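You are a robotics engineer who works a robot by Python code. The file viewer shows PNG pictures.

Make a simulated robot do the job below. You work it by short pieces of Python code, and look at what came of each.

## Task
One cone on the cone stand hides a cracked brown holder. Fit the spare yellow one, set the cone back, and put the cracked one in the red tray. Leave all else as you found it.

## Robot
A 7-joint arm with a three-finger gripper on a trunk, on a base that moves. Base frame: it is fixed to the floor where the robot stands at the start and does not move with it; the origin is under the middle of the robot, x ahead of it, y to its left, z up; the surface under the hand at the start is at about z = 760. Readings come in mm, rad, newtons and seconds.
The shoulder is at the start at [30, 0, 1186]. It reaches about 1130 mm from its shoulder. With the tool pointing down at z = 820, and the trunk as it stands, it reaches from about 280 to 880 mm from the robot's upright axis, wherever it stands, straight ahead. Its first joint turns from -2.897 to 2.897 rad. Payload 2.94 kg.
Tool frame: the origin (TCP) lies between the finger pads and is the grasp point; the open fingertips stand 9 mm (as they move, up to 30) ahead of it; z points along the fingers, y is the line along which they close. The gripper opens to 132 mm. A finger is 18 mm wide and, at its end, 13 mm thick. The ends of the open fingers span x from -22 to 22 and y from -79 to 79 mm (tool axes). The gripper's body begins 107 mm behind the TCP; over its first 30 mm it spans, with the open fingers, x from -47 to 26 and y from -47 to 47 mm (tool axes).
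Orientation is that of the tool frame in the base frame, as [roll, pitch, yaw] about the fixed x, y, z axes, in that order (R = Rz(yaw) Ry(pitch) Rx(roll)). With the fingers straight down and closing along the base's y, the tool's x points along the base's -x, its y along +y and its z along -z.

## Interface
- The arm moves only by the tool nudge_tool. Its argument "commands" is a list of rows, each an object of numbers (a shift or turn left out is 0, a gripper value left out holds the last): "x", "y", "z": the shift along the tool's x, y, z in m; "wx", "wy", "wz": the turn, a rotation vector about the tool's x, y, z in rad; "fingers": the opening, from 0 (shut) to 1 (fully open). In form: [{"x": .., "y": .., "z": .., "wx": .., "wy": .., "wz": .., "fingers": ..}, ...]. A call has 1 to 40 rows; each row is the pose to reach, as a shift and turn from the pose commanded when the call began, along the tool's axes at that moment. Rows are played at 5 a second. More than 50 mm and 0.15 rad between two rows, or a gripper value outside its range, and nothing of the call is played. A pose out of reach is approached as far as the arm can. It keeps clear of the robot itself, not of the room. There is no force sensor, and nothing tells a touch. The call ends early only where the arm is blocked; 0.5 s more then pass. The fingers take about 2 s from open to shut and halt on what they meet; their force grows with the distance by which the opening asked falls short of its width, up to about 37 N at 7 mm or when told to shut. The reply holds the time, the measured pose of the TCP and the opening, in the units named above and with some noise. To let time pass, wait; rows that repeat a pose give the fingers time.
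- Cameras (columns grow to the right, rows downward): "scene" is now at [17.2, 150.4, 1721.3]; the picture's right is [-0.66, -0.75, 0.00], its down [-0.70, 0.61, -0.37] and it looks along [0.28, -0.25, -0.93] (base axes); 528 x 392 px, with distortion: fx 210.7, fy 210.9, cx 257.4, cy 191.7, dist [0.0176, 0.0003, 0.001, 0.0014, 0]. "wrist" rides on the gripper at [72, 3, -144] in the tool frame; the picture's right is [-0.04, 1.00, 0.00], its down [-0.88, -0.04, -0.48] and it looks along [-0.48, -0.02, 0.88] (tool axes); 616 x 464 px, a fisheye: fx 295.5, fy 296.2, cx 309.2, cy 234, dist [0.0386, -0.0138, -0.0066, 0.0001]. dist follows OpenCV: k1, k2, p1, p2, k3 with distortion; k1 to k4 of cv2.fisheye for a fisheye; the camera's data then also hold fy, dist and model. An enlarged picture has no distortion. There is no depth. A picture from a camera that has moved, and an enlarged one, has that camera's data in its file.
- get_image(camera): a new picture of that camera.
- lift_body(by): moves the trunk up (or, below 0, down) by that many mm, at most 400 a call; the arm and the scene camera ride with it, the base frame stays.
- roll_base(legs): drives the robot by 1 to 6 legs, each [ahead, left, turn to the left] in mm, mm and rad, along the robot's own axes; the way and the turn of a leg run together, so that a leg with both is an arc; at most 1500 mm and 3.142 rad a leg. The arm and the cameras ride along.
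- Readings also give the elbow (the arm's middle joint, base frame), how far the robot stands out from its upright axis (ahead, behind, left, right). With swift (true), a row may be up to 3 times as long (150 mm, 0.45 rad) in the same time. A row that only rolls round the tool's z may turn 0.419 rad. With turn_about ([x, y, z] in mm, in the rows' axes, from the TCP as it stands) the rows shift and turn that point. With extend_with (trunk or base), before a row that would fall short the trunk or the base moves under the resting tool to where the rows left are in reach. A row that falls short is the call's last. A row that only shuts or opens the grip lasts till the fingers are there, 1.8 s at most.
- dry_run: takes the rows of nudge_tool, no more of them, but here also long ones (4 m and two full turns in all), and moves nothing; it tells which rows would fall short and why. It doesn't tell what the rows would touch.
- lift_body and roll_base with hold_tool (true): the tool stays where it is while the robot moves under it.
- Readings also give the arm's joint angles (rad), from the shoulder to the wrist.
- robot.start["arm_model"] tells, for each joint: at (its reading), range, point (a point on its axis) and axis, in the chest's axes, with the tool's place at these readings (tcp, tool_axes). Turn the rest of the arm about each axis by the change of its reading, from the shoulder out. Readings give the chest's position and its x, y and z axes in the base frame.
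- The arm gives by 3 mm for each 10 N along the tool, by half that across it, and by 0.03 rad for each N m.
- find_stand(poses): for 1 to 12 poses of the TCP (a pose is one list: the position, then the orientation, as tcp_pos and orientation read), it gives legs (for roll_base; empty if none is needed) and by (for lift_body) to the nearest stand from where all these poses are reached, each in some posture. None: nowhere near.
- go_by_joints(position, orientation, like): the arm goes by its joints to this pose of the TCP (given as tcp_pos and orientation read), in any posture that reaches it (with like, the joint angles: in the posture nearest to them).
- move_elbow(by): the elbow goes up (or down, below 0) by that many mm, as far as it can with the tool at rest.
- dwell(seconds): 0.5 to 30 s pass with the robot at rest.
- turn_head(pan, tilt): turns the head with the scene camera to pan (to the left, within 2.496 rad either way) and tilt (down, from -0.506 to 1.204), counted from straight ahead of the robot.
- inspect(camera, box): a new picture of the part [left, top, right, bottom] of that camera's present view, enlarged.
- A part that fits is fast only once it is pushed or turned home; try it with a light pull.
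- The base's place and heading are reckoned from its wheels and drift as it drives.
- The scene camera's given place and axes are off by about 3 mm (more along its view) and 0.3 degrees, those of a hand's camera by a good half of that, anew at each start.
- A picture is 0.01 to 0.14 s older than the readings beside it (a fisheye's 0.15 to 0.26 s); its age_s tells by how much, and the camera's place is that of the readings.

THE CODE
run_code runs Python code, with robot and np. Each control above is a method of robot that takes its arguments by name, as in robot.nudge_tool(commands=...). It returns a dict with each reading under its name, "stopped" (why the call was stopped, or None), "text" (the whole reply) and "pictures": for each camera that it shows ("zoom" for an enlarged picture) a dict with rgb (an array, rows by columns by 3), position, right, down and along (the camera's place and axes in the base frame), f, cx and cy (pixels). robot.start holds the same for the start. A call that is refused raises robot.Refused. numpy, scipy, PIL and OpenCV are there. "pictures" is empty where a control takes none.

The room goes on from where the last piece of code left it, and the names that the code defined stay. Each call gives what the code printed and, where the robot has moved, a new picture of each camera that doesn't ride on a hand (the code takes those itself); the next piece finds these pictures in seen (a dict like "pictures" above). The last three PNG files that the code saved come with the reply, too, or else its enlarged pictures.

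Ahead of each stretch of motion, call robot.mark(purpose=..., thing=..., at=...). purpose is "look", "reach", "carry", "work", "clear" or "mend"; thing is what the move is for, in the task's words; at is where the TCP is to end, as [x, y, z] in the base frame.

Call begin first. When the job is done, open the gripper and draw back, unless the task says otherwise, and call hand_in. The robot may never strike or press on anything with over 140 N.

Request:
begin()

```text
The code runs in /workdir/runs/start0.
clock: 0.0
tcp_pos: [342.5, -323.4, 1027.1]
orientation: [3.14, -0.002, -3.141]
width: 131.8
joint angles: [0.805, 0.01, 0.496, 1.932, 0.002, 0.703, -0.806]
elbow: [133.4, -105.2, 1582.9]
trunk travel left (down, up): [-250.0, 290.0]
robot x, y, heading: [2.8, -1.1, 0.002]
stands out: [409.0, 270.0, 270.0, 411.0]
chest position: [2.9, -0.3, 1185.9]
chest axes: [[1.0, 0.0, -0.0026], [0.0, 1.0, 0.0013], [0.0026, -0.0013, 1.0]]
head pan, tilt: [-0.721, 1.189]
at 0 s; pictures: scene
```

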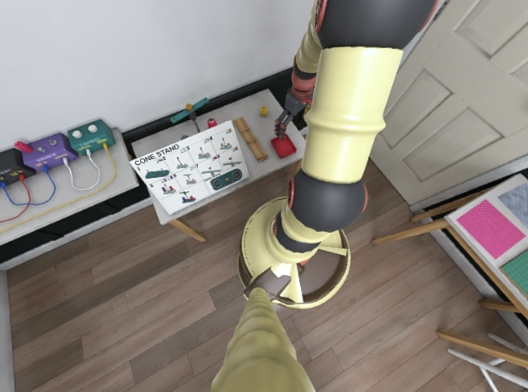

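```python
from PIL import Image
import numpy as np, json
print(robot.start.keys())
print(robot.start['arm_model'])
print(robot.start['text'])
def save(p,name,scale=1):
    im=Image.fromarray(p['rgb'])
    if scale!=1: im=im.resize((int(im.width*scale),int(im.height*scale)),Image.LANCZOS)
    im.save(name)
r=robot.inspect(camera='scene',box=[120,80,320,230])
z1=r['pictures']['zoom']; print({k:v for k,v in z1.items() if k!='rgb'}, z1['rgb'].shape)
save(z1,'z1.png')
r=robot.inspect(camera='scene',box=[125,115,255,220])
z2=r['pictures']['zoom']; save(z2,'z2.png')
r=robot.get_image(camera='wrist')
w=r['pictures']['wrist']; save(w,'w.png',1.5)
print({k:v for k,v in w.items() if k!='rgb'})
```

```text
dict_keys(['stopped', 'text', 'clock', 'tcp_pos', 'orientation', 'width', 'joint angles', 'elbow', 'trunk travel left (down, up)', 'robot x, y, heading', 'stands out', 'chest position', 'chest axes', 'head pan, tilt', 'pictures', 'arm_model'])
{'at': [0.80495, 0.01117, 0.49515, 1.93138, 0.0014, 0.70267, -0.80599], 'range': [[-2.86234, 2.86234], [-1.46608, 2.05949], [-0.45379, 1.65806], [0.03491, 2.56563], [-2.86234, 2.86234], [-2.00713, 2.00713], [-3.00197, 3.00197]], 'point': [[27.4, 1.3, -176.9], [26.9, 1.5, 1.1], [28.0, 0.0, 224.7], [127.9, -104.2, 400.5], [209.4, -188.7, 327.1], [335.8, -320.0, 113.6], [336.1, -320.1, 43.6]], 'axis': [[0.0026, -0.0013, -1.0], [0.7208, 0.6931, 0.001], [0.7208, 0.6931, 0.001], [0.7208, 0.6931, 0.001], [0.4506, -0.4675, -0.7605], [0.7215, 0.6924, 0.0019], [0.0041, -0.0015, -1.0]], 'slides': [False, False, False, False, False, False, False], 'tcp': [336.9, -320.4, -154.4], 'tool_axes': [[-1.0, 0.0, -0.0041], [0.0, 1.0, -0.0015], [0.0041, -0.0015, -1.0]]}
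clock: 0.0
tcp_pos: [342.5, -323.4, 1027.1]
orientation: [3.14, -0.002, -3.141]
width: 131.8
joint angles: [0.805, 0.01, 0.496, 1.932, 0.002, 0.703, -0.806]
elbow: [133.4, -105.2, 1582.9]
trunk travel left (down, up): [-250.0, 290.0]
robot x, y, heading: [2.8, -1.1, 0.002]
stands out: [409.0, 270.0, 270.0, 411.0]
chest position: [2.9, -0.3, 1185.9]
chest axes: [[1.0, 0.0, -0.0026], [0.0, 1.0, 0.0013], [0.0026, -0.0013, 1.0]]
head pan, tilt: [-0.721, 1.189]
{'position': array([  17.2,  150.4, 1721.3]), 'right': array([-0.6594, -0.7518,  0.0008]), 'down': array([-0.6983,  0.6122, -0.371 ]), 'along': array([ 0.2784, -0.2452, -0.9286]), 'f': 553.9, 'cx': 361.5, 'cy': 292.3, 'age_s': 0.039} (393, 528, 3)
{'position': array([ 270.9, -320. , 1170.5]), 'right': array([4.290e-02, 9.991e-01, 6.000e-04]), 'down': array([ 0.8794, -0.0381,  0.4746]), 'along': array([ 0.4742, -0.0199, -0.8803]), 'f': 295.5, 'cx': 309.2, 'cy': 234.0, 'fy': 296.2, 'dist': array([ 0.0386, -0.0138, -0.0066,  0.0001]), 'model': 'fisheye', 'age_s': 0.179}
at 0 s; pictures: z1.png, z2.png, w.png
```

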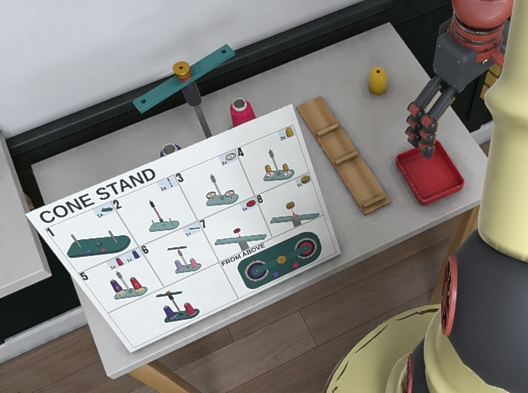

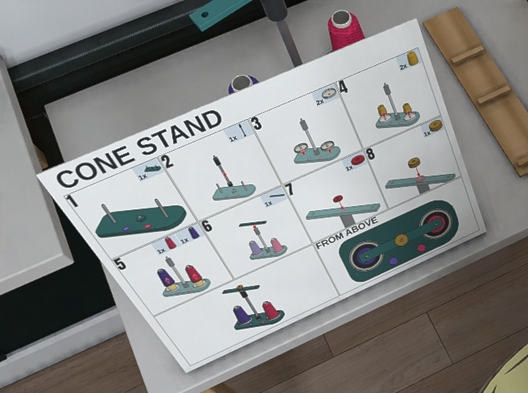

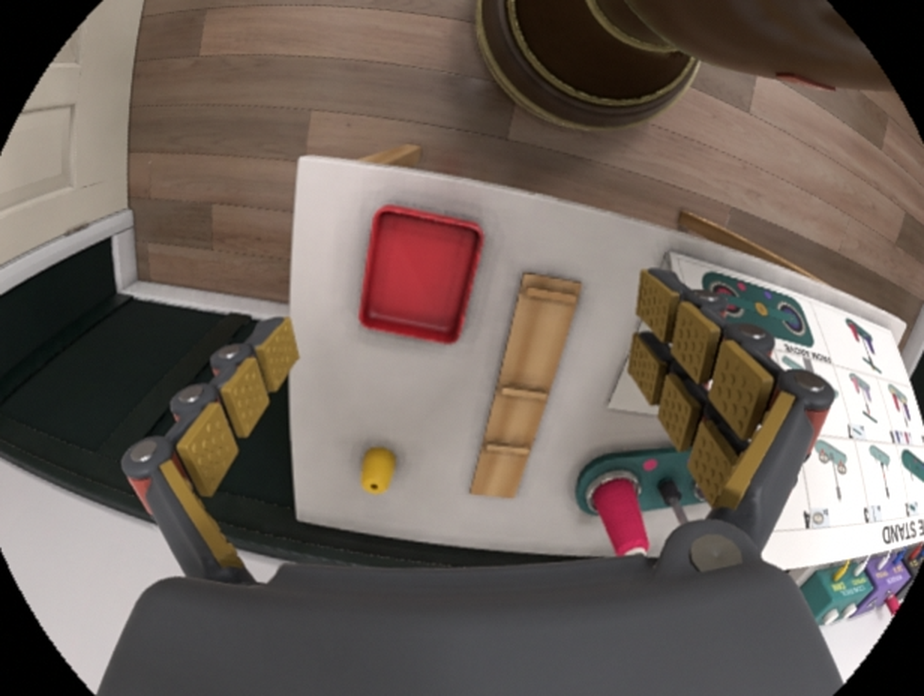

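```python
for i,b in enumerate([[128,135,198,187],[175,118,245,170],[155,168,250,218]]):
    r=robot.inspect(camera='scene',box=b)
    save(r['pictures']['zoom'],f's{i}.png',2)
```

```text
at 0 s; pictures: s0.png, s1.png, s2.png
```

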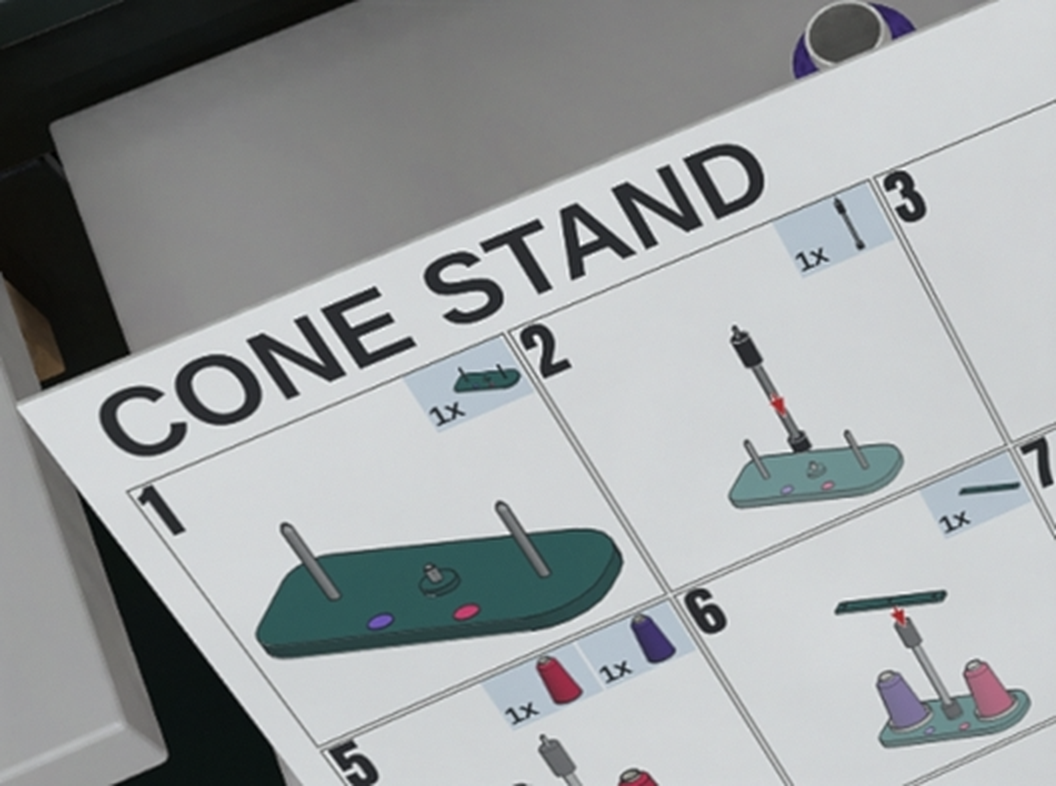

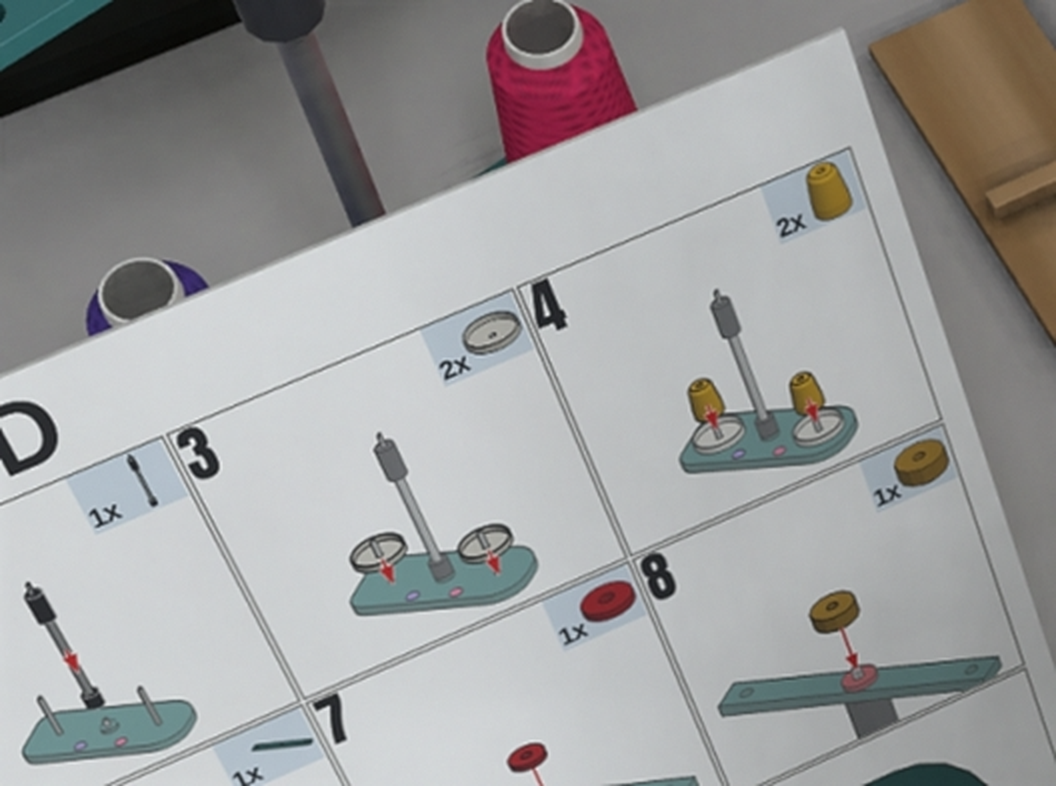

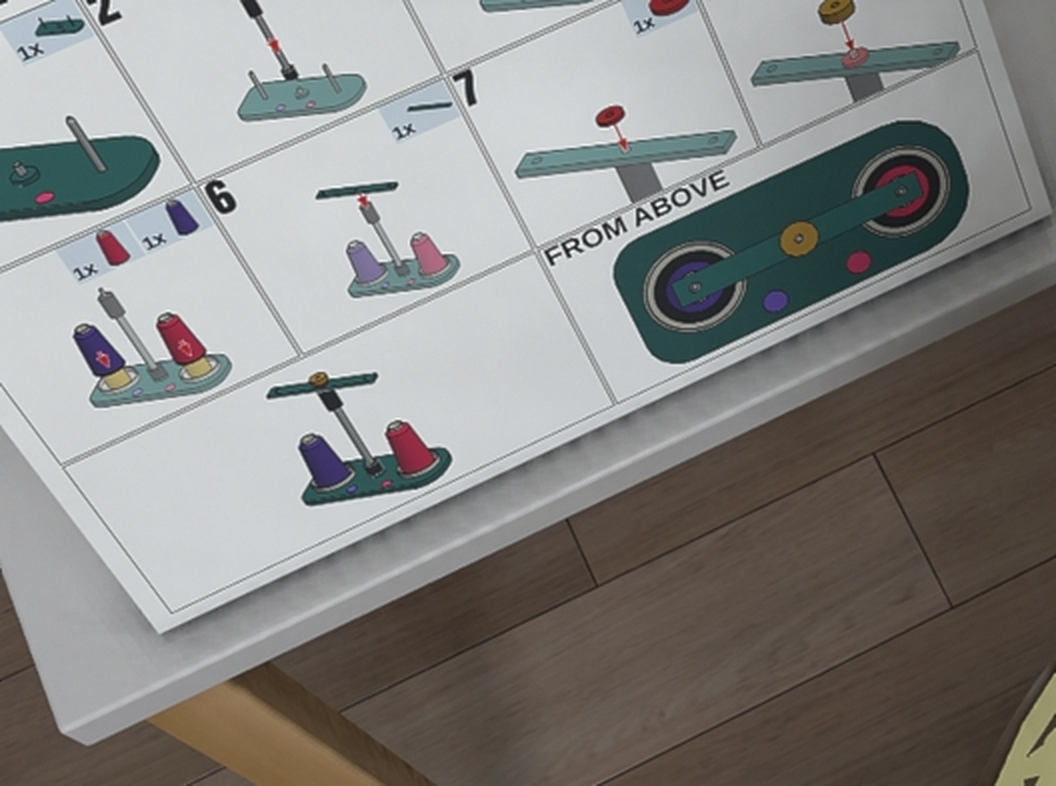

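```python
r=robot.inspect(camera='scene',box=[160,90,230,142]); a1=r['pictures']['zoom']; save(a1,'a1.png',2)
r=robot.inspect(camera='scene',box=[222,95,310,170]); a2=r['pictures']['zoom']; save(a2,'a2.png',2)
r=robot.inspect(camera='wrist',box=[370,270,510,385]); a3=r['pictures']['zoom']; save(a3,'a3.png',1.6)
for a in (a1,a2,a3): print({k:v for k,v in a.items() if k!='rgb'}, a['rgb'].shape)
```

```text
{'position': array([  17.2,  150.4, 1721.3]), 'right': array([-0.6594, -0.7518,  0.0008]), 'down': array([-0.6983,  0.6122, -0.371 ]), 'along': array([ 0.2784, -0.2452, -0.9286]), 'f': 1592.6, 'cx': 734.7, 'cy': 766.8, 'age_s': 0.039} (393, 528, 3)
{'position': array([  17.2,  150.4, 1721.3]), 'right': array([-0.6594, -0.7518,  0.0008]), 'down': array([-0.6983,  0.6122, -0.371 ]), 'along': array([ 0.2784, -0.2452, -0.9286]), 'f': 1107.3, 'cx': 219.0, 'cy': 506.5, 'age_s': 0.039} (393, 528, 3)
{'position': array([ 270.9, -320. , 1170.5]), 'right': array([4.290e-02, 9.991e-01, 6.000e-04]), 'down': array([ 0.8794, -0.0381,  0.4746]), 'along': array([ 0.4742, -0.0199, -0.8803]), 'f': 914.9, 'cx': -191.5, 'cy': -51.7, 'age_s': 0.179} (616, 616, 3)
at 0 s; pictures: a1.png, a2.png, a3.png
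```

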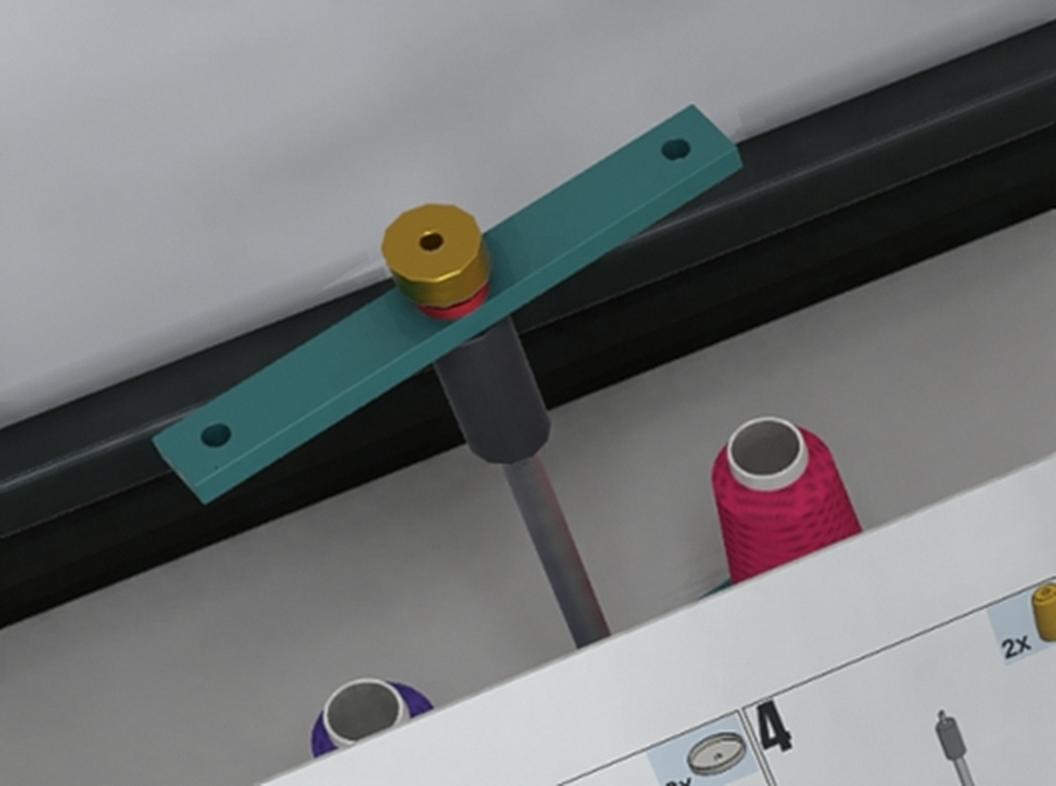

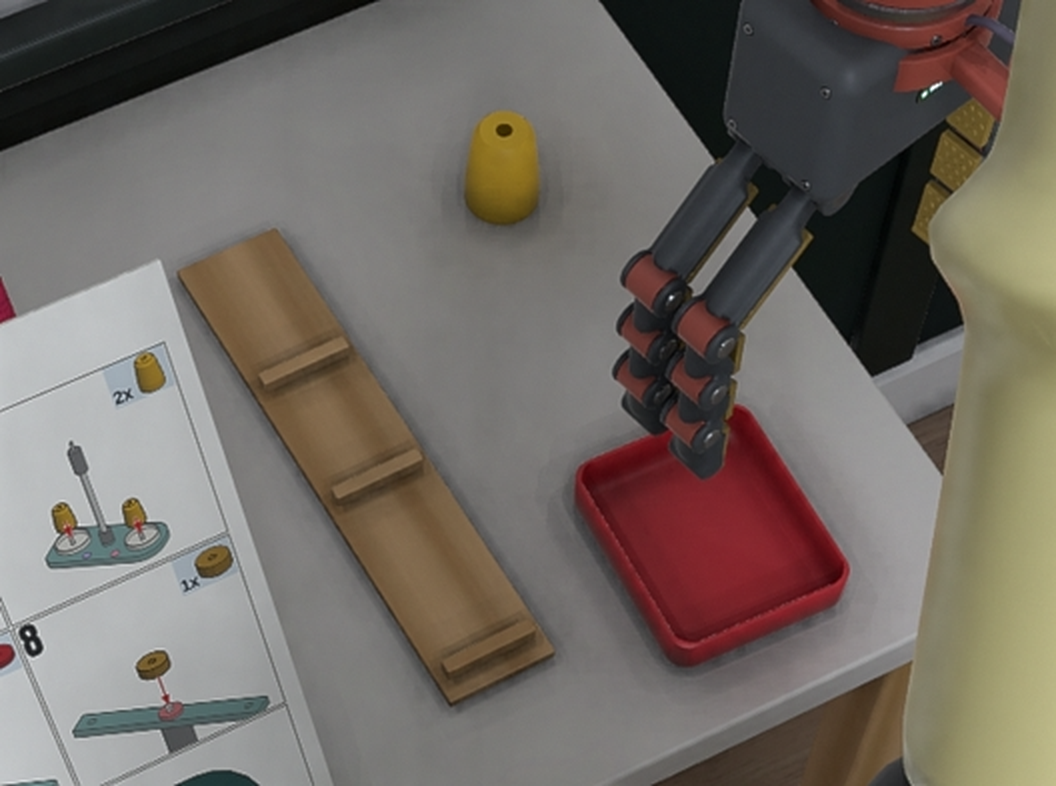

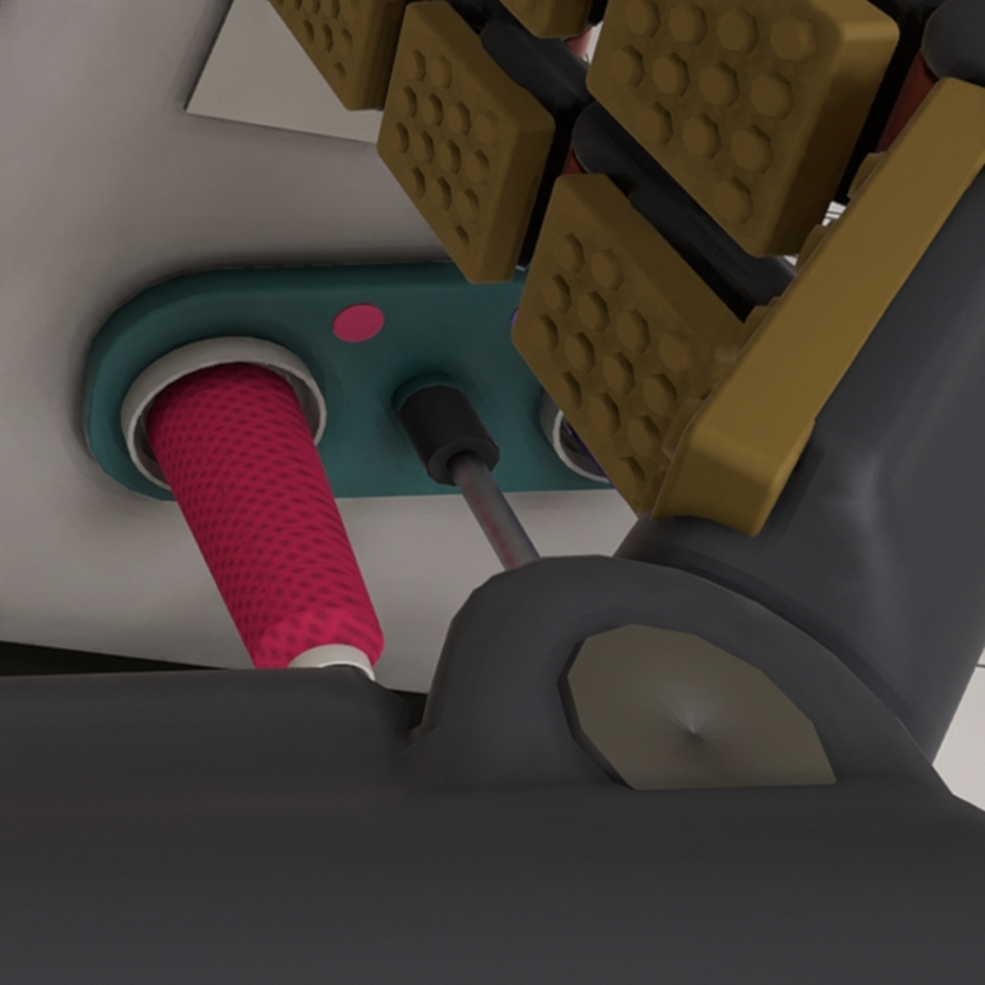

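```python
import cv2
from scipy.spatial.transform import Rotation as Rot
np.set_printoptions(precision=1,suppress=True)
def ray(p,u,v,s=1):
    u=(u+0.5)/s-0.5; v=(v+0.5)/s-0.5
    fx=p['f']; fy=p.get('fy',fx)
    K=np.array([[fx,0,p['cx']],[0,fy,p['cy']],[0,0,1.]])
    if 'dist' in p and p['dist'] is not None:
        pt=np.array([[[u,v]]],float)
        if p.get('model')=='fisheye': q=cv2.fisheye.undistortPoints(pt,K,np.array(p['dist'],float))[0,0]
        else: q=cv2.undistortPoints(pt,K,np.array(p['dist'],float))[0,0]
    else: q=np.array([(u-p['cx'])/fx,(v-p['cy'])/fy])
    d=q[0]*np.array(p['right'])+q[1]*np.array(p['down'])+np.array(p['along'])
    return np.array(p['position'],float), d/np.linalg.norm(d)
def onz(p,u,v,z,s=1):
    o,d=ray(p,u,v,s); return o+d*(z-o[2])/d[2]
def proj(p,P,s=1):
    P=np.atleast_2d(np.array(P,float))-np.array(p['position'])
    c=np.stack([P@np.array(p['right']),P@np.array(p['down']),P@np.array(p['along'])],1)
    fx=p['f']; fy=p.get('fy',fx)
    K=np.array([[fx,0,p['cx']],[0,fy,p['cy']],[0,0,1.]])
    if 'dist' in p and p['dist'] is not None:
        if p.get('model')=='fisheye': uv=cv2.fisheye.projectPoints(c[:,None,:].copy(),np.zeros(3),np.zeros(3),K,np.array(p['dist'],float))[0][:,0]
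        else: uv=cv2.projectPoints(c[:,None,:].copy(),np.zeros(3),np.zeros(3),K,np.array(p['dist'],float))[0][:,0]
    else: uv=np.stack([c[:,0]/c[:,2]*fx+p['cx'],c[:,1]/c[:,2]*fy+p['cy']],1)
    return (uv+0.5)*s-0.5
def tri(*rays):
    A=np.zeros((3,3));b=np.zeros(3)
    for o,d in rays:
        M=np.eye(3)-np.outer(d,d);A+=M;b+=M@o
    P=np.linalg.solve(A,b)
    return P,[round(float(np.linalg.norm(np.cross(P-o,d))),1) for o,d in rays]
print('yellow hole',tri(ray(a2,504,130,2),ray(w,375,487,1.5)))
print('rack corners')
for ps,pw in [((178,272),(514,497)),((275,229),(471,492)),((451,703),(581,283)),((555,651),(524,274))]:
    print(tri(ray(a2,*ps,2),ray(w,*pw,1.5)))
print('table corner',tri(ray(z1,389,23),ray(w,297,519,1.5)))
print('tray',onz(w,420,275,765,1.5),onz(a2,712,545,770,2))
print('yellow base',onz(a2,502,195,760,2))
print('pink top', tri(ray(a1,767,447,2),ray(a3,333,675,1.6)))
print('sheet corner bottom right',tri(ray(z2,486,232),ray(w,668,252,1.5)))
print('mast base',onz(a3,437,405,775,1.6),'dish',onz(a3,223,415,785,1.6),'pinkdot',onz(a3,358,323,775,1.6))
print('foot corner',onz(w,609,408,760,1.5))
for z in (760,):
  for uv in [(108,377),(33,165),(389,23)]: print('table',onz(z1,*uv,z))
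print('table',onz(w,299,156,760,1.5),onz(w,297,519,760,1.5))
```

```text
yellow hole (array([ 637.3, -439.8,  815.9]), [3.4, 3.4])
rack corners
(array([ 710. , -274.6,  770.1]), [4.0, 4.0])
(array([ 697.2, -330.9,  770.6]), [4.6, 4.6])
(array([ 417.9, -212.4,  772.5]), [2.3, 2.3])
(array([ 405.6, -269. ,  775.8]), [1.6, 1.6])
table corner (array([ 769.3, -593.8,  756.9]), [2.9, 2.9])
tray [ 404.5 -367.9  765. ] [ 403.  -372.9  770. ]
yellow base [ 645.8 -448.4  760. ]
pink top (array([ 697.4, -144.9,  890.4]), [5.0, 5.0])
sheet corner bottom right (array([ 385.9, -123.1,  770.2]), [1.4, 1.4])
mast base [703. -60. 775.] dish [ 693.8 -143.9  785. ] pinkdot [660.4 -96.6 775. ]
foot corner [ 575.  -162.1  760. ]
table [478.9 338.1 760. ]
table [962.7 218.7 760. ]
table [ 769. -595.  760.]
table [ 280.7 -473.2  760. ] [ 762.6 -588.5  760. ]
at 0 s; pictures: none, as the robot has not moved
```

```python
def onvert(p,u,v,xy,s=1):
    o,d=ray(p,u,v,s); t=((np.array(xy)-o[:2])@d[:2])/(d[:2]@d[:2]); return o+t*d
print('cap top',onvert(a1,431,241,[705,-62],2))
print('pink top',onvert(a1,767,447,[696,-146],2))
for z in (1030,1045,1060,1075):
    print(z,'holes',onz(a1,675,149,z,2),onz(a1,216,434,z,2),'corners',onz(a1,693,104,z,2),onz(a1,737,145,z,2),onz(a1,153,438,z,2),onz(a1,197,484,z,2))
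for z in (880,890,900): print('tops',onz(a1,767,447,z,2),onz(a1,364,709,z,2))
print('sheet bl',onz(z2,188,372,765),'br',onz(z2,486,232,765))
for z in (850,900,950,1000): print('sheet top',onz(z2,37,174,z),onz(z2,416,19,z),np.linalg.norm(onz(z2,37,174,z)-onz(z2,416,19,z)))
r=robot.inspect(camera='wrist',box=[400,130,616,400]); a4=r['pictures']['zoom']; save(a4,'a4.png',1.6)
r=robot.inspect(camera='wrist',box=[215,275,290,350]); a5=r['pictures']['zoom']; save(a5,'a5.png',1.2)
r=robot.inspect(camera='wrist',box=[270,170,430,345]); a6=r['pictures']['zoom']; save(a6,'a6.png',1.5)
```

```text
cap top [ 702.8  -68.9 1034.6]
pink top [ 696.3 -145.2  898.7]
1030 holes [ 689.7 -141.3 1030. ] [ 689.8   11.7 1030. ] corners [ 699.9 -155.  1030. ] [ 679.4 -155.3 1030. ] [ 699.9   25.3 1030. ] [ 679.    24.8 1030. ]
1045 holes [ 675.1 -134.9 1045. ] [ 675.2   14.7 1045. ] corners [ 685.1 -148.3 1045. ] [ 665.  -148.7 1045. ] [ 685.1   28.  1045. ] [ 664.6   27.5 1045. ]
1060 holes [ 660.5 -128.6 1060. ] [ 660.6   17.7 1060. ] corners [ 670.3 -141.7 1060. ] [ 650.6 -142.1 1060. ] [ 670.3   30.7 1060. ] [ 650.2   30.2 1060. ]
1075 holes [ 645.9 -122.3 1075. ] [ 646.1   20.7 1075. ] corners [ 655.5 -135.1 1075. ] [ 636.3 -135.4 1075. ] [ 655.5   33.4 1075. ] [ 635.9   32.9 1075. ]
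tops [ 711.8 -151.9  880. ] [712.5   6.2 880. ]
tops [ 703.5 -148.3  890. ] [704.2   7.9 890. ]
tops [ 695.2 -144.7  900. ] [696.    9.6 900. ]
sheet bl [487.5 281.3 765. ] br [ 389.5 -124.6  765. ]
sheet top [790.6 272.6 850. ] [ 666.4 -238.2  850. ] 525.6151890604668
sheet top [746.2 265.6 900. ] [ 629.2 -215.9  900. ] 495.4524902735698
sheet top [701.8 258.5 950. ] [ 591.9 -193.6  950. ] 465.2897914866728
sheet top [ 657.4  251.5 1000. ] [ 554.6 -171.3 1000. ] 435.12709269977586
at 0 s; pictures: a4.png, a5.png, a6.png
```

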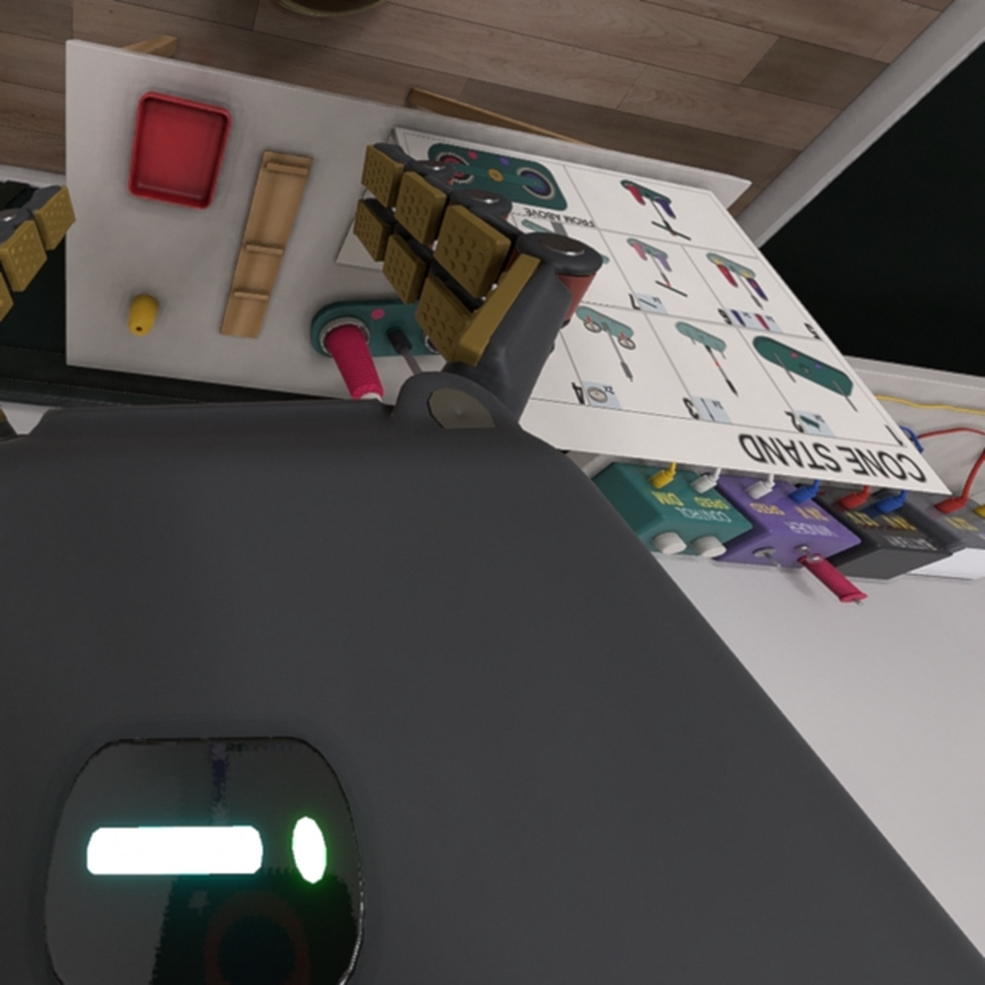

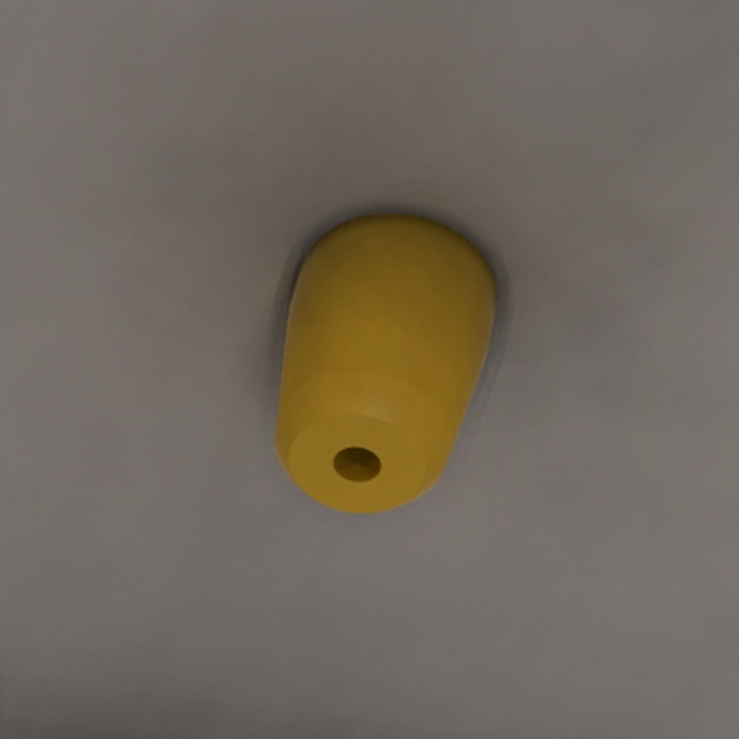

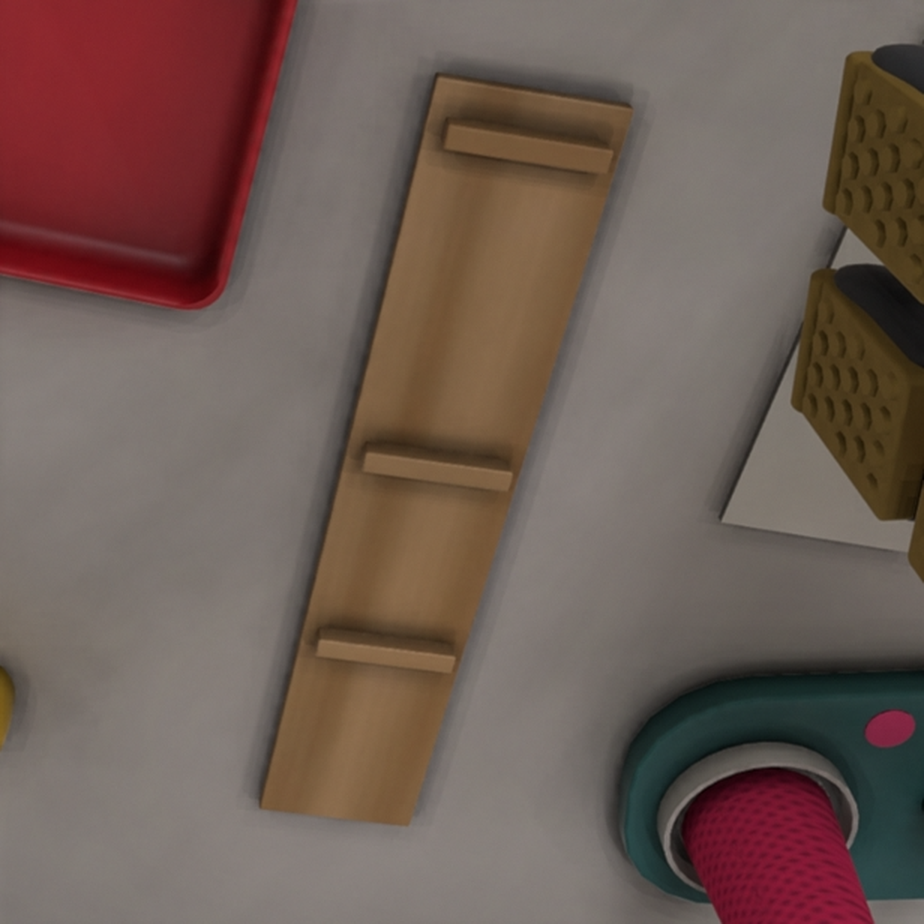

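```python
from scipy.spatial.transform import Slerp
from scipy.interpolate import CubicSpline
def Rm(o): return Rot.from_euler('xyz',o).as_matrix()
def Rpsi(psi,th):
    psi,th=np.radians(psi),np.radians(th)
    h=np.array([np.cos(psi),np.sin(psi),0]); up=np.array([0,0,1.])
    z=h*np.cos(th)-up*np.sin(th); x=-h*np.sin(th)-up*np.cos(th); y=np.cross(z,x)
    return np.stack([x,y,z],1)
S={'p':np.array(robot.start['tcp_pos'],float),'R':Rm(robot.start['orientation']),'f':1.0,'last':robot.start}
def rows_for(poses):
    out=[]
    for p,R,f in poses:
        d=S['R'].T@(np.array(p)-S['p'])/1000; wv=Rot.from_matrix(S['R'].T@R).as_rotvec()
        row=dict(x=float(d[0]),y=float(d[1]),z=float(d[2]),wx=float(wv[0]),wy=float(wv[1]),wz=float(wv[2]))
        if f is not None: row['fingers']=float(np.clip(f,0,1))
        out.append(row)
    return out
def plan(way,vmax=38,wmax=0.11,f=None,rounding=0.0,ease=0.25,fwin=(0,1),start=None):
    """way: list of (p,R); corners rounded over 'rounding' mm; returns poses at 5 Hz"""
    st=start or (S['p'],S['R'])
    P=[np.array(st[0],float)]+[np.array(w_[0],float) for w_ in way]; Rs=[st[1]]+[w_[1] for w_ in way]
    L=[max(np.linalg.norm(P[i+1]-P[i]),Rot.from_matrix(Rs[i].T@Rs[i+1]).magnitude()*vmax/wmax,1e-3) for i in range(len(way))]
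    c=np.r_[0,np.cumsum(L)]; sl=Slerp(c,Rot.from_matrix(Rs)); P=np.array(P)
    def at(s):
        h=min(rounding,s,c[-1]-s); ss=np.clip(s+np.linspace(-h,h,21),0,c[-1])
        p=np.array([np.interp(ss,c,P[:,k]).mean() for k in range(3)])
        return p,sl(ss).mean().as_matrix()
    n=max(2,int(np.ceil(c[-1]/vmax/(1-ease))))
    tt=np.linspace(0,1,401); vel=np.minimum(1,np.minimum(tt,1-tt)/ease); pos=np.cumsum(vel); pos=(pos-pos[0])/(pos[-1]-pos[0])
    out=[]
    for i in range(1,n+1):
        u=np.interp(i/n,tt,pos); p,R=at(u*c[-1])
        ff=None if f is None else S['f']+(f-S['f'])*np.clip((u-fwin[0])/(fwin[1]-fwin[0]),0,1)
        out.append((p,R,ff))
    return out
def report(r):
    e=np.array(r['tcp_pos'])-S['p']; er=Rot.from_matrix(Rm(r['orientation'])@S['R'].T).as_rotvec()
    print('stopped',r['stopped'],'| t',r['clock'],'tcp',r['tcp_pos'],'err',e,'rot err(mrad)',er*1000,'width',r['width'])
    print('  joints',r['joint angles'],'elbow',r['elbow'],'chest',r['chest position'])
def play(poses,**kw):
    assert len(poses)<=40,len(poses)
    r=robot.nudge_tool(commands=rows_for(poses),**kw)
    S['last']=r
    S['p'],S['R']=np.array(poses[-1][0],float),poses[-1][1]
    fs=[q[2] for q in poses if q[2] is not None]
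    if fs: S['f']=fs[-1]
    report(r)
    if r['stopped']: print(r['text'])
    return r
def dry(poses):
    r=robot.dry_run(commands=rows_for(poses)); print(r['text']); return r
def zoom_at(cam,ref,P,half,name=None,scale=1):
    u,v=proj(ref,P)[0]; H,W=ref['rgb'].shape[:2]
    b=[int(max(0,u-half)),int(max(0,v-half)),int(min(W,u+half)),int(min(H,v+half))]
    z=robot.inspect(camera=cam,box=b)['pictures']['zoom']
    if name: save(z,name,scale)
    return z
def wrist(name=None,scale=1.5):
    p=robot.get_image(camera='wrist')['pictures']['wrist']
    if name: save(p,name,scale)
    return p
R0=Rpsi(0,90)
pl=plan([([500,-215,1140],R0),([712,-71,1176],R0)],rounding=120)
print(len(pl)); d=dry(pl)
```

```text
17
every row is in reach
at 0 s; pictures: scene
```

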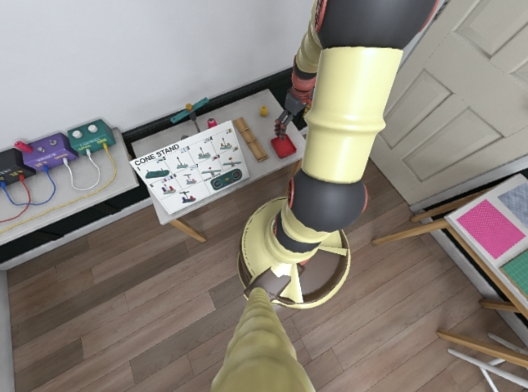

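```python
tray0=robot.inspect(camera='wrist',box=[230,125,335,240])['pictures']['zoom']
robot.mark(purpose='look',thing='cones on the cone stand',at=[712,-71,1176])
r=play(pl)
import time; time.sleep(0.4)
w1=wrist('w1.png')
b1=zoom_at('wrist',w1,[696,-145,899],42,'b1.png',1.3)
b2=zoom_at('wrist',w1,[696,9,899],42,'b2.png',1.3)
```

```text
stopped None | t 4.5 tcp [709.7, -68.7, 1180.5] err [-2.3  2.3  4.5] rot err(mrad) [-2.6 -1.  -1.6] width 131.8
  joints [0.103, 0.461, 0.202, 1.218, 0.0, 1.255, -0.101] elbow [302.3, -26.3, 1536.4] chest [6.8, 0.3, 1185.7]
at 5 s; pictures: scene, w1.png, b1.png, b2.png
```

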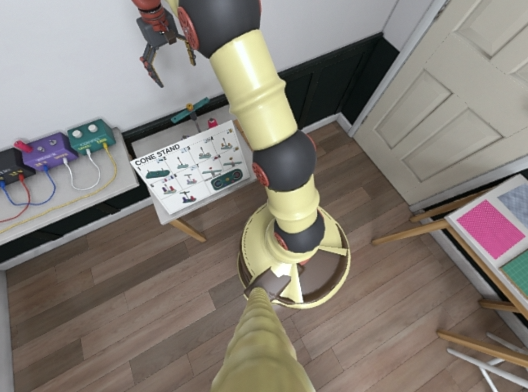

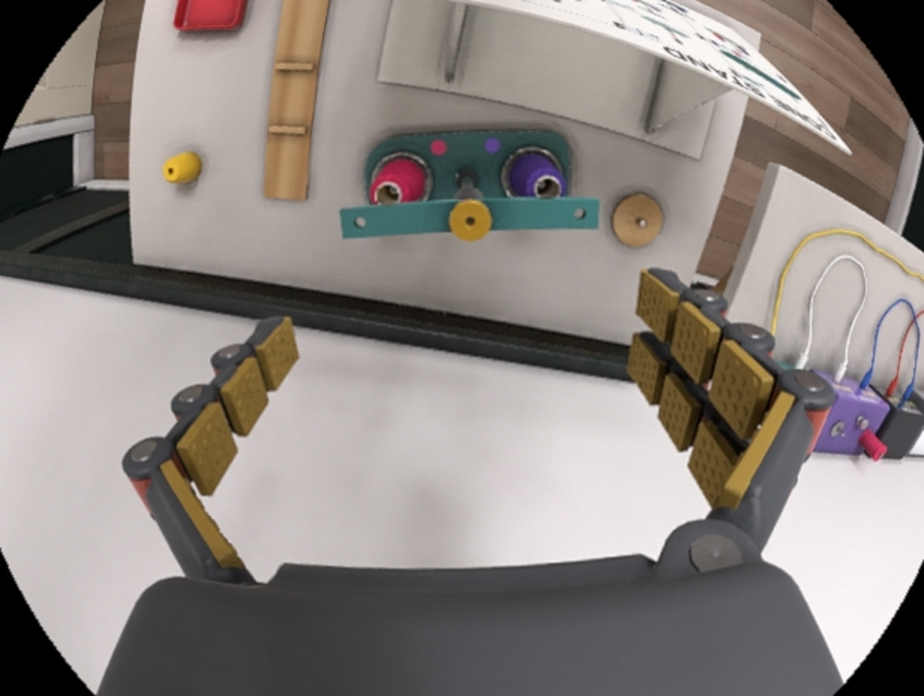

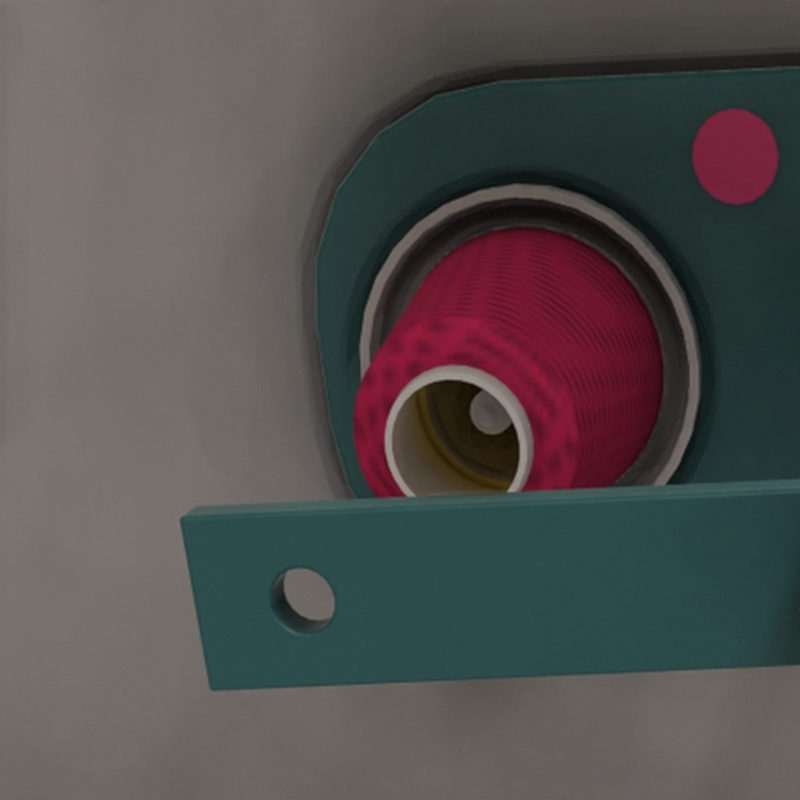

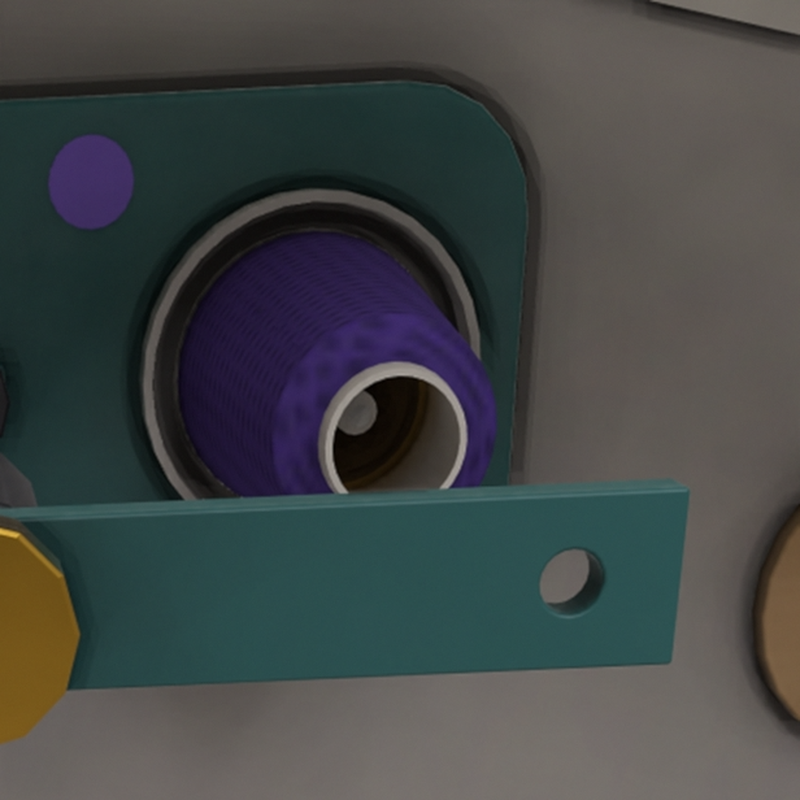

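```python
c1=zoom_at('wrist',w1,[696,-145,899],16); c2=zoom_at('wrist',w1,[696,9,899],16)
im=np.hstack([c1['rgb'],c2['rgb']]).astype(float); Image.fromarray(np.clip(im*2.6,0,255).astype(np.uint8)).save('c.png')
b3=robot.inspect(camera='wrist',box=[385,105,465,185])['pictures']['zoom']; save(b3,'b3.png',1.3)
b4=robot.inspect(camera='wrist',box=[220,70,420,190])['pictures']['zoom']; save(b4,'b4.png',1.6)
for i in range(5):
    r=robot.get_image(camera='wrist'); print({k:v for k,v in r.items() if k not in('pictures','text')}, r['pictures']['wrist']['position'],r['pictures']['wrist']['along']*1000)
```

```text
{'stopped': None, 'taken': ''} [ 637.9  -65.  1321.4] [ 477.9  -22.3 -878.2]
{'stopped': None, 'taken': ''} [ 637.9  -65.  1321.4] [ 477.9  -22.3 -878.2]
{'stopped': None, 'taken': ''} [ 637.9  -65.  1321.4] [ 477.9  -22.3 -878.2]
{'stopped': None, 'taken': ''} [ 637.9  -65.  1321.4] [ 477.9  -22.3 -878.2]
{'stopped': None, 'taken': ''} [ 637.9  -65.  1321.4] [ 477.9  -22.3 -878.2]
at 5 s; pictures: c.png, b3.png, b4.png
```

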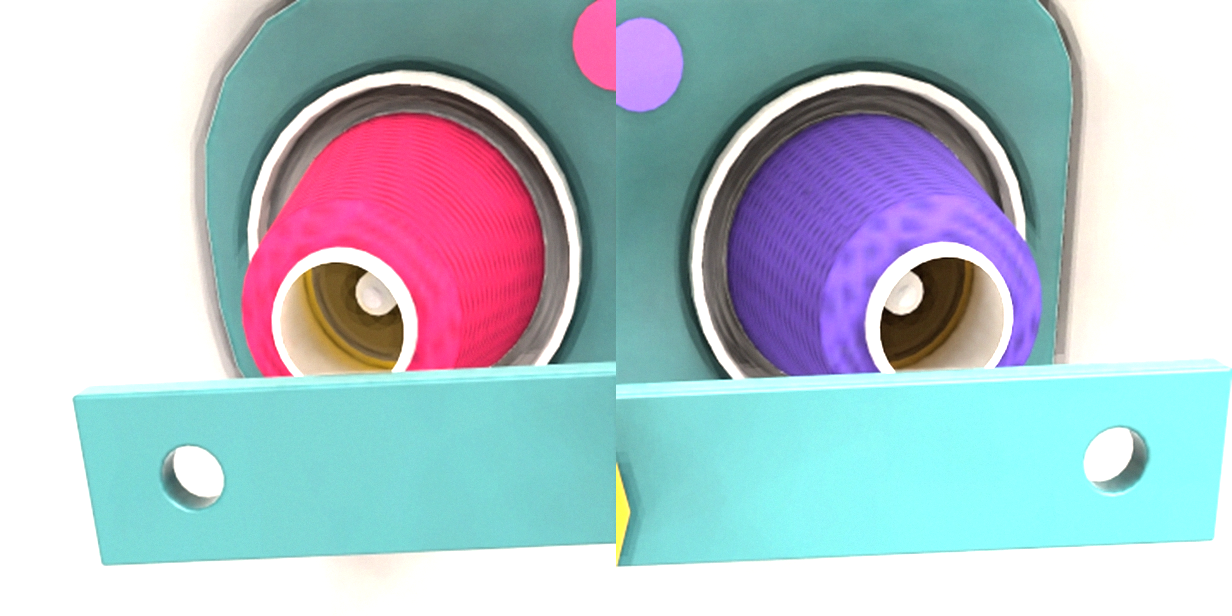

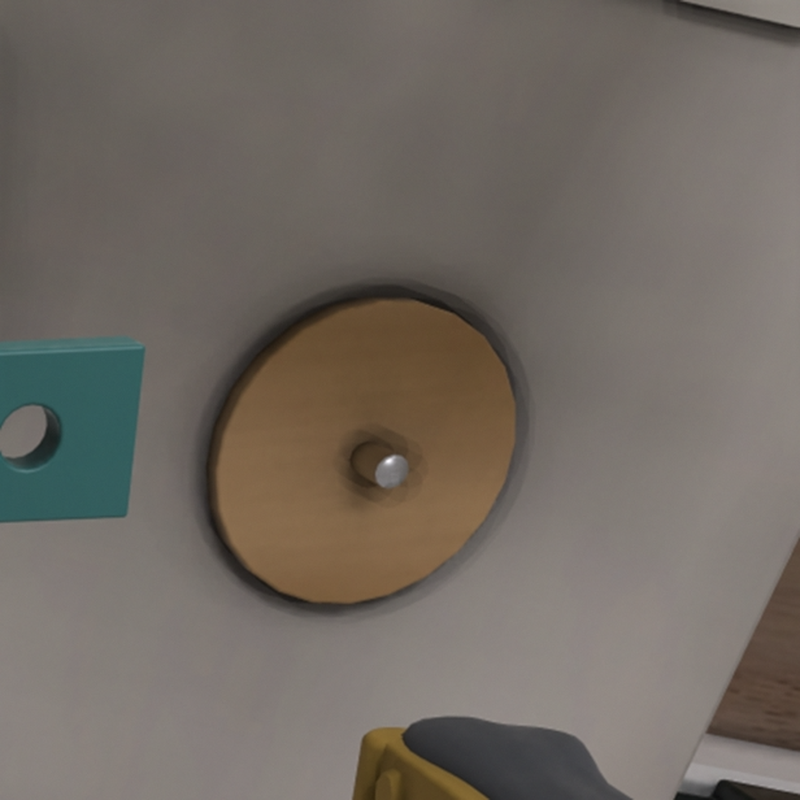

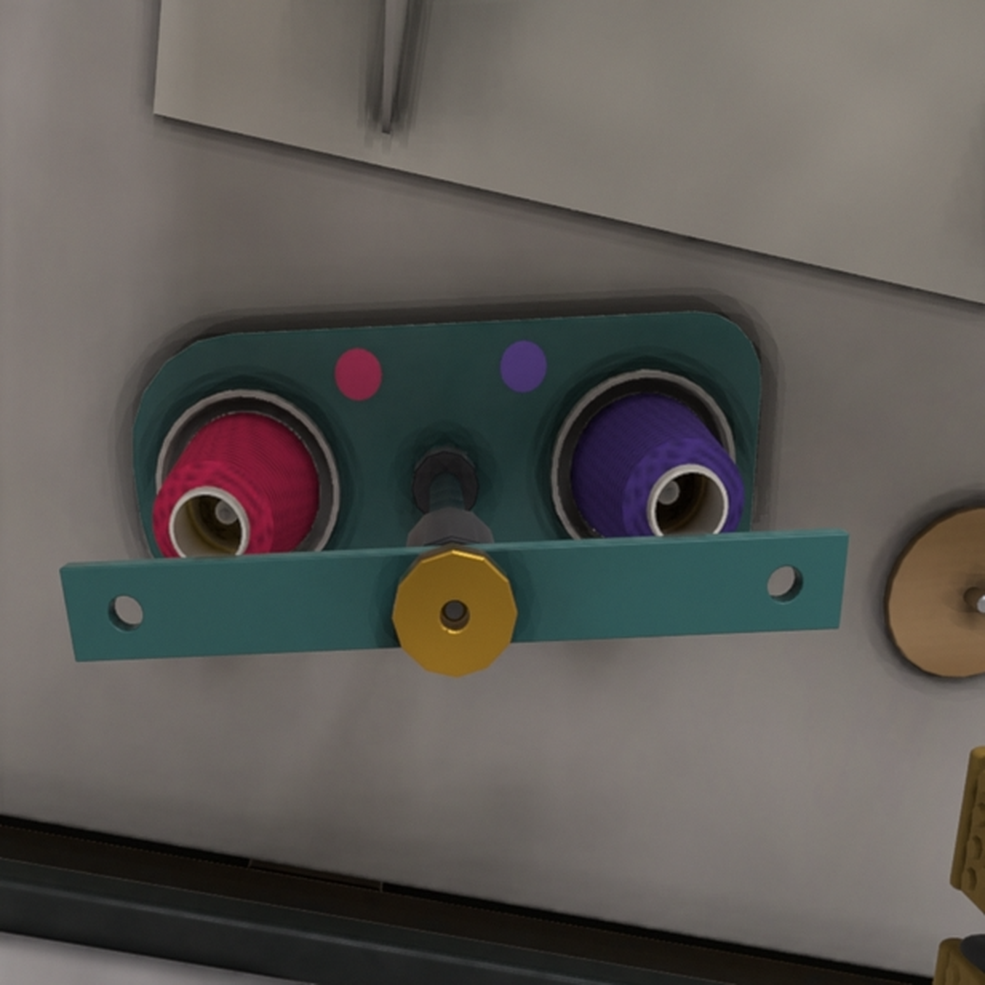

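```python
def col(p,u,v,r=3): 
    c=p['rgb'][v-r:v+r+1,u-r:u+r+1].reshape(-1,3).mean(0); return c, np.round(100*c/c[0])
print('pink rim',col(c1,322,335,2),col(c1,345,360,2),'pink top',col(c1,343,300,5),col(c1,370,335,5))
print('purp rim',col(c2,350,325,2),col(c2,325,355,2),'purp top',col(c2,320,298,5),col(c2,290,335,5))
ysp=zoom_at('wrist',w1,[640,-443,790],22)
print('spare',col(a5,330,360,5),col(a5,300,260,5))
cc=np.hstack([c1['rgb'][240:380,270:420],c2['rgb'][235:375,250:400]]).astype(float)
Image.fromarray(np.clip(cc*3.5,0,255).astype(np.uint8)).resize((1200,560),Image.BICUBIC).save('c.png')
save(ysp,'ysp.png',1.2)
print('pinkdot',tri(ray(a3,358,323,1.6),ray(b4,358,374,1.6)))
print('dish',tri(ray(a3,223,415,1.6),ray(b4,247,480,1.6)))
print('foot corner',tri(ray(a3,187,111,1.6),ray(b4,154,115,1.6)))
print('cap',tri(ray(a1,431,241,2),ray(b4,454,616,1.6)))
print('holes',tri(ray(a1,675,149,2),ray(b4,126,612,1.6)),tri(ray(a1,216,434,2),ray(b4,785,583,1.6)))
print('tops',tri(ray(a1,767,447,2),ray(b4,209,524,1.6)),tri(ray(a1,364,709,2),ray(b4,688,504,1.6)))
print('sheet tl',tri(ray(z2,37,174),ray(w1,851,153,1.5)),tri(ray(a4,950,493,1.6),ray(w1,851,153,1.5)))
print('rack',tri(ray(a6,261,806,1.5),ray(w1,264,198,1.5)),tri(ray(a6,411,825,1.5),ray(w1,307,200,1.5)))
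print('peg',onz(b3,362,450,768,1.3),onz(b3,392,470,790,1.3))
print('foot left',onz(w1,699,158,762,1.5))
print('wall',onz(w1,400,322,760,1.5))
```

```text
pink rim (array([70.9, 55. , 23.2]), array([100.,  78.,  33.])) (array([75.5, 59.4, 26.6]), array([100.,  79.,  35.])) pink top (array([40.4, 30.6, 12.9]), array([100.,  76.,  32.])) (array([46.2, 34.9, 15.9]), array([100.,  76.,  34.]))
purp rim (array([60.4, 50.9, 39.6]), array([100.,  84.,  66.])) (array([58.5, 49.2, 37. ]), array([100.,  84.,  63.])) purp top (array([23.3, 16.1,  7.5]), array([100.,  69.,  32.])) (array([26.1, 18.6,  8.4]), array([100.,  71.,  32.]))
spare (array([142.5, 110.7,  33. ]), array([100.,  78.,  23.])) (array([127.1,  96.1,  24.6]), array([100.,  76.,  19.]))
pinkdot (array([660.3, -96.7, 775.1]), [0.0, 0.0])
dish (array([ 695.8, -143. ,  783.1]), [0.1, 0.1])
foot corner (array([ 572.7, -165.1,  763.1]), [0.5, 0.5])
cap (array([ 696.7,  -65.3, 1041.4]), [1.5, 1.5])
holes (array([ 696.6, -141.8, 1023. ]), [2.4, 2.4]) (array([ 696.6,   11. , 1023.6]), [0.7, 0.7])
tops (array([ 694.8, -141.8,  900.9]), [2.5, 2.5]) (array([695.8,  10.3, 900.7]), [0.7, 0.7])
sheet tl (array([ 628.7,  246.7, 1031.6]), [0.6, 0.6]) (array([ 628.3,  254.2, 1023.5]), [0.4, 0.4])
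rack (array([ 700.6, -330.3,  765.5]), [0.9, 0.9]) (array([ 711.3, -270.8,  766.6]), [0.3, 0.3])
peg [754.8 156.4 768. ] [754.9 155.1 790. ]
foot left [667.1 242.3 762. ]
wall [ 893. -167.  760.]
at 5 s; pictures: c.png, ysp.png
```

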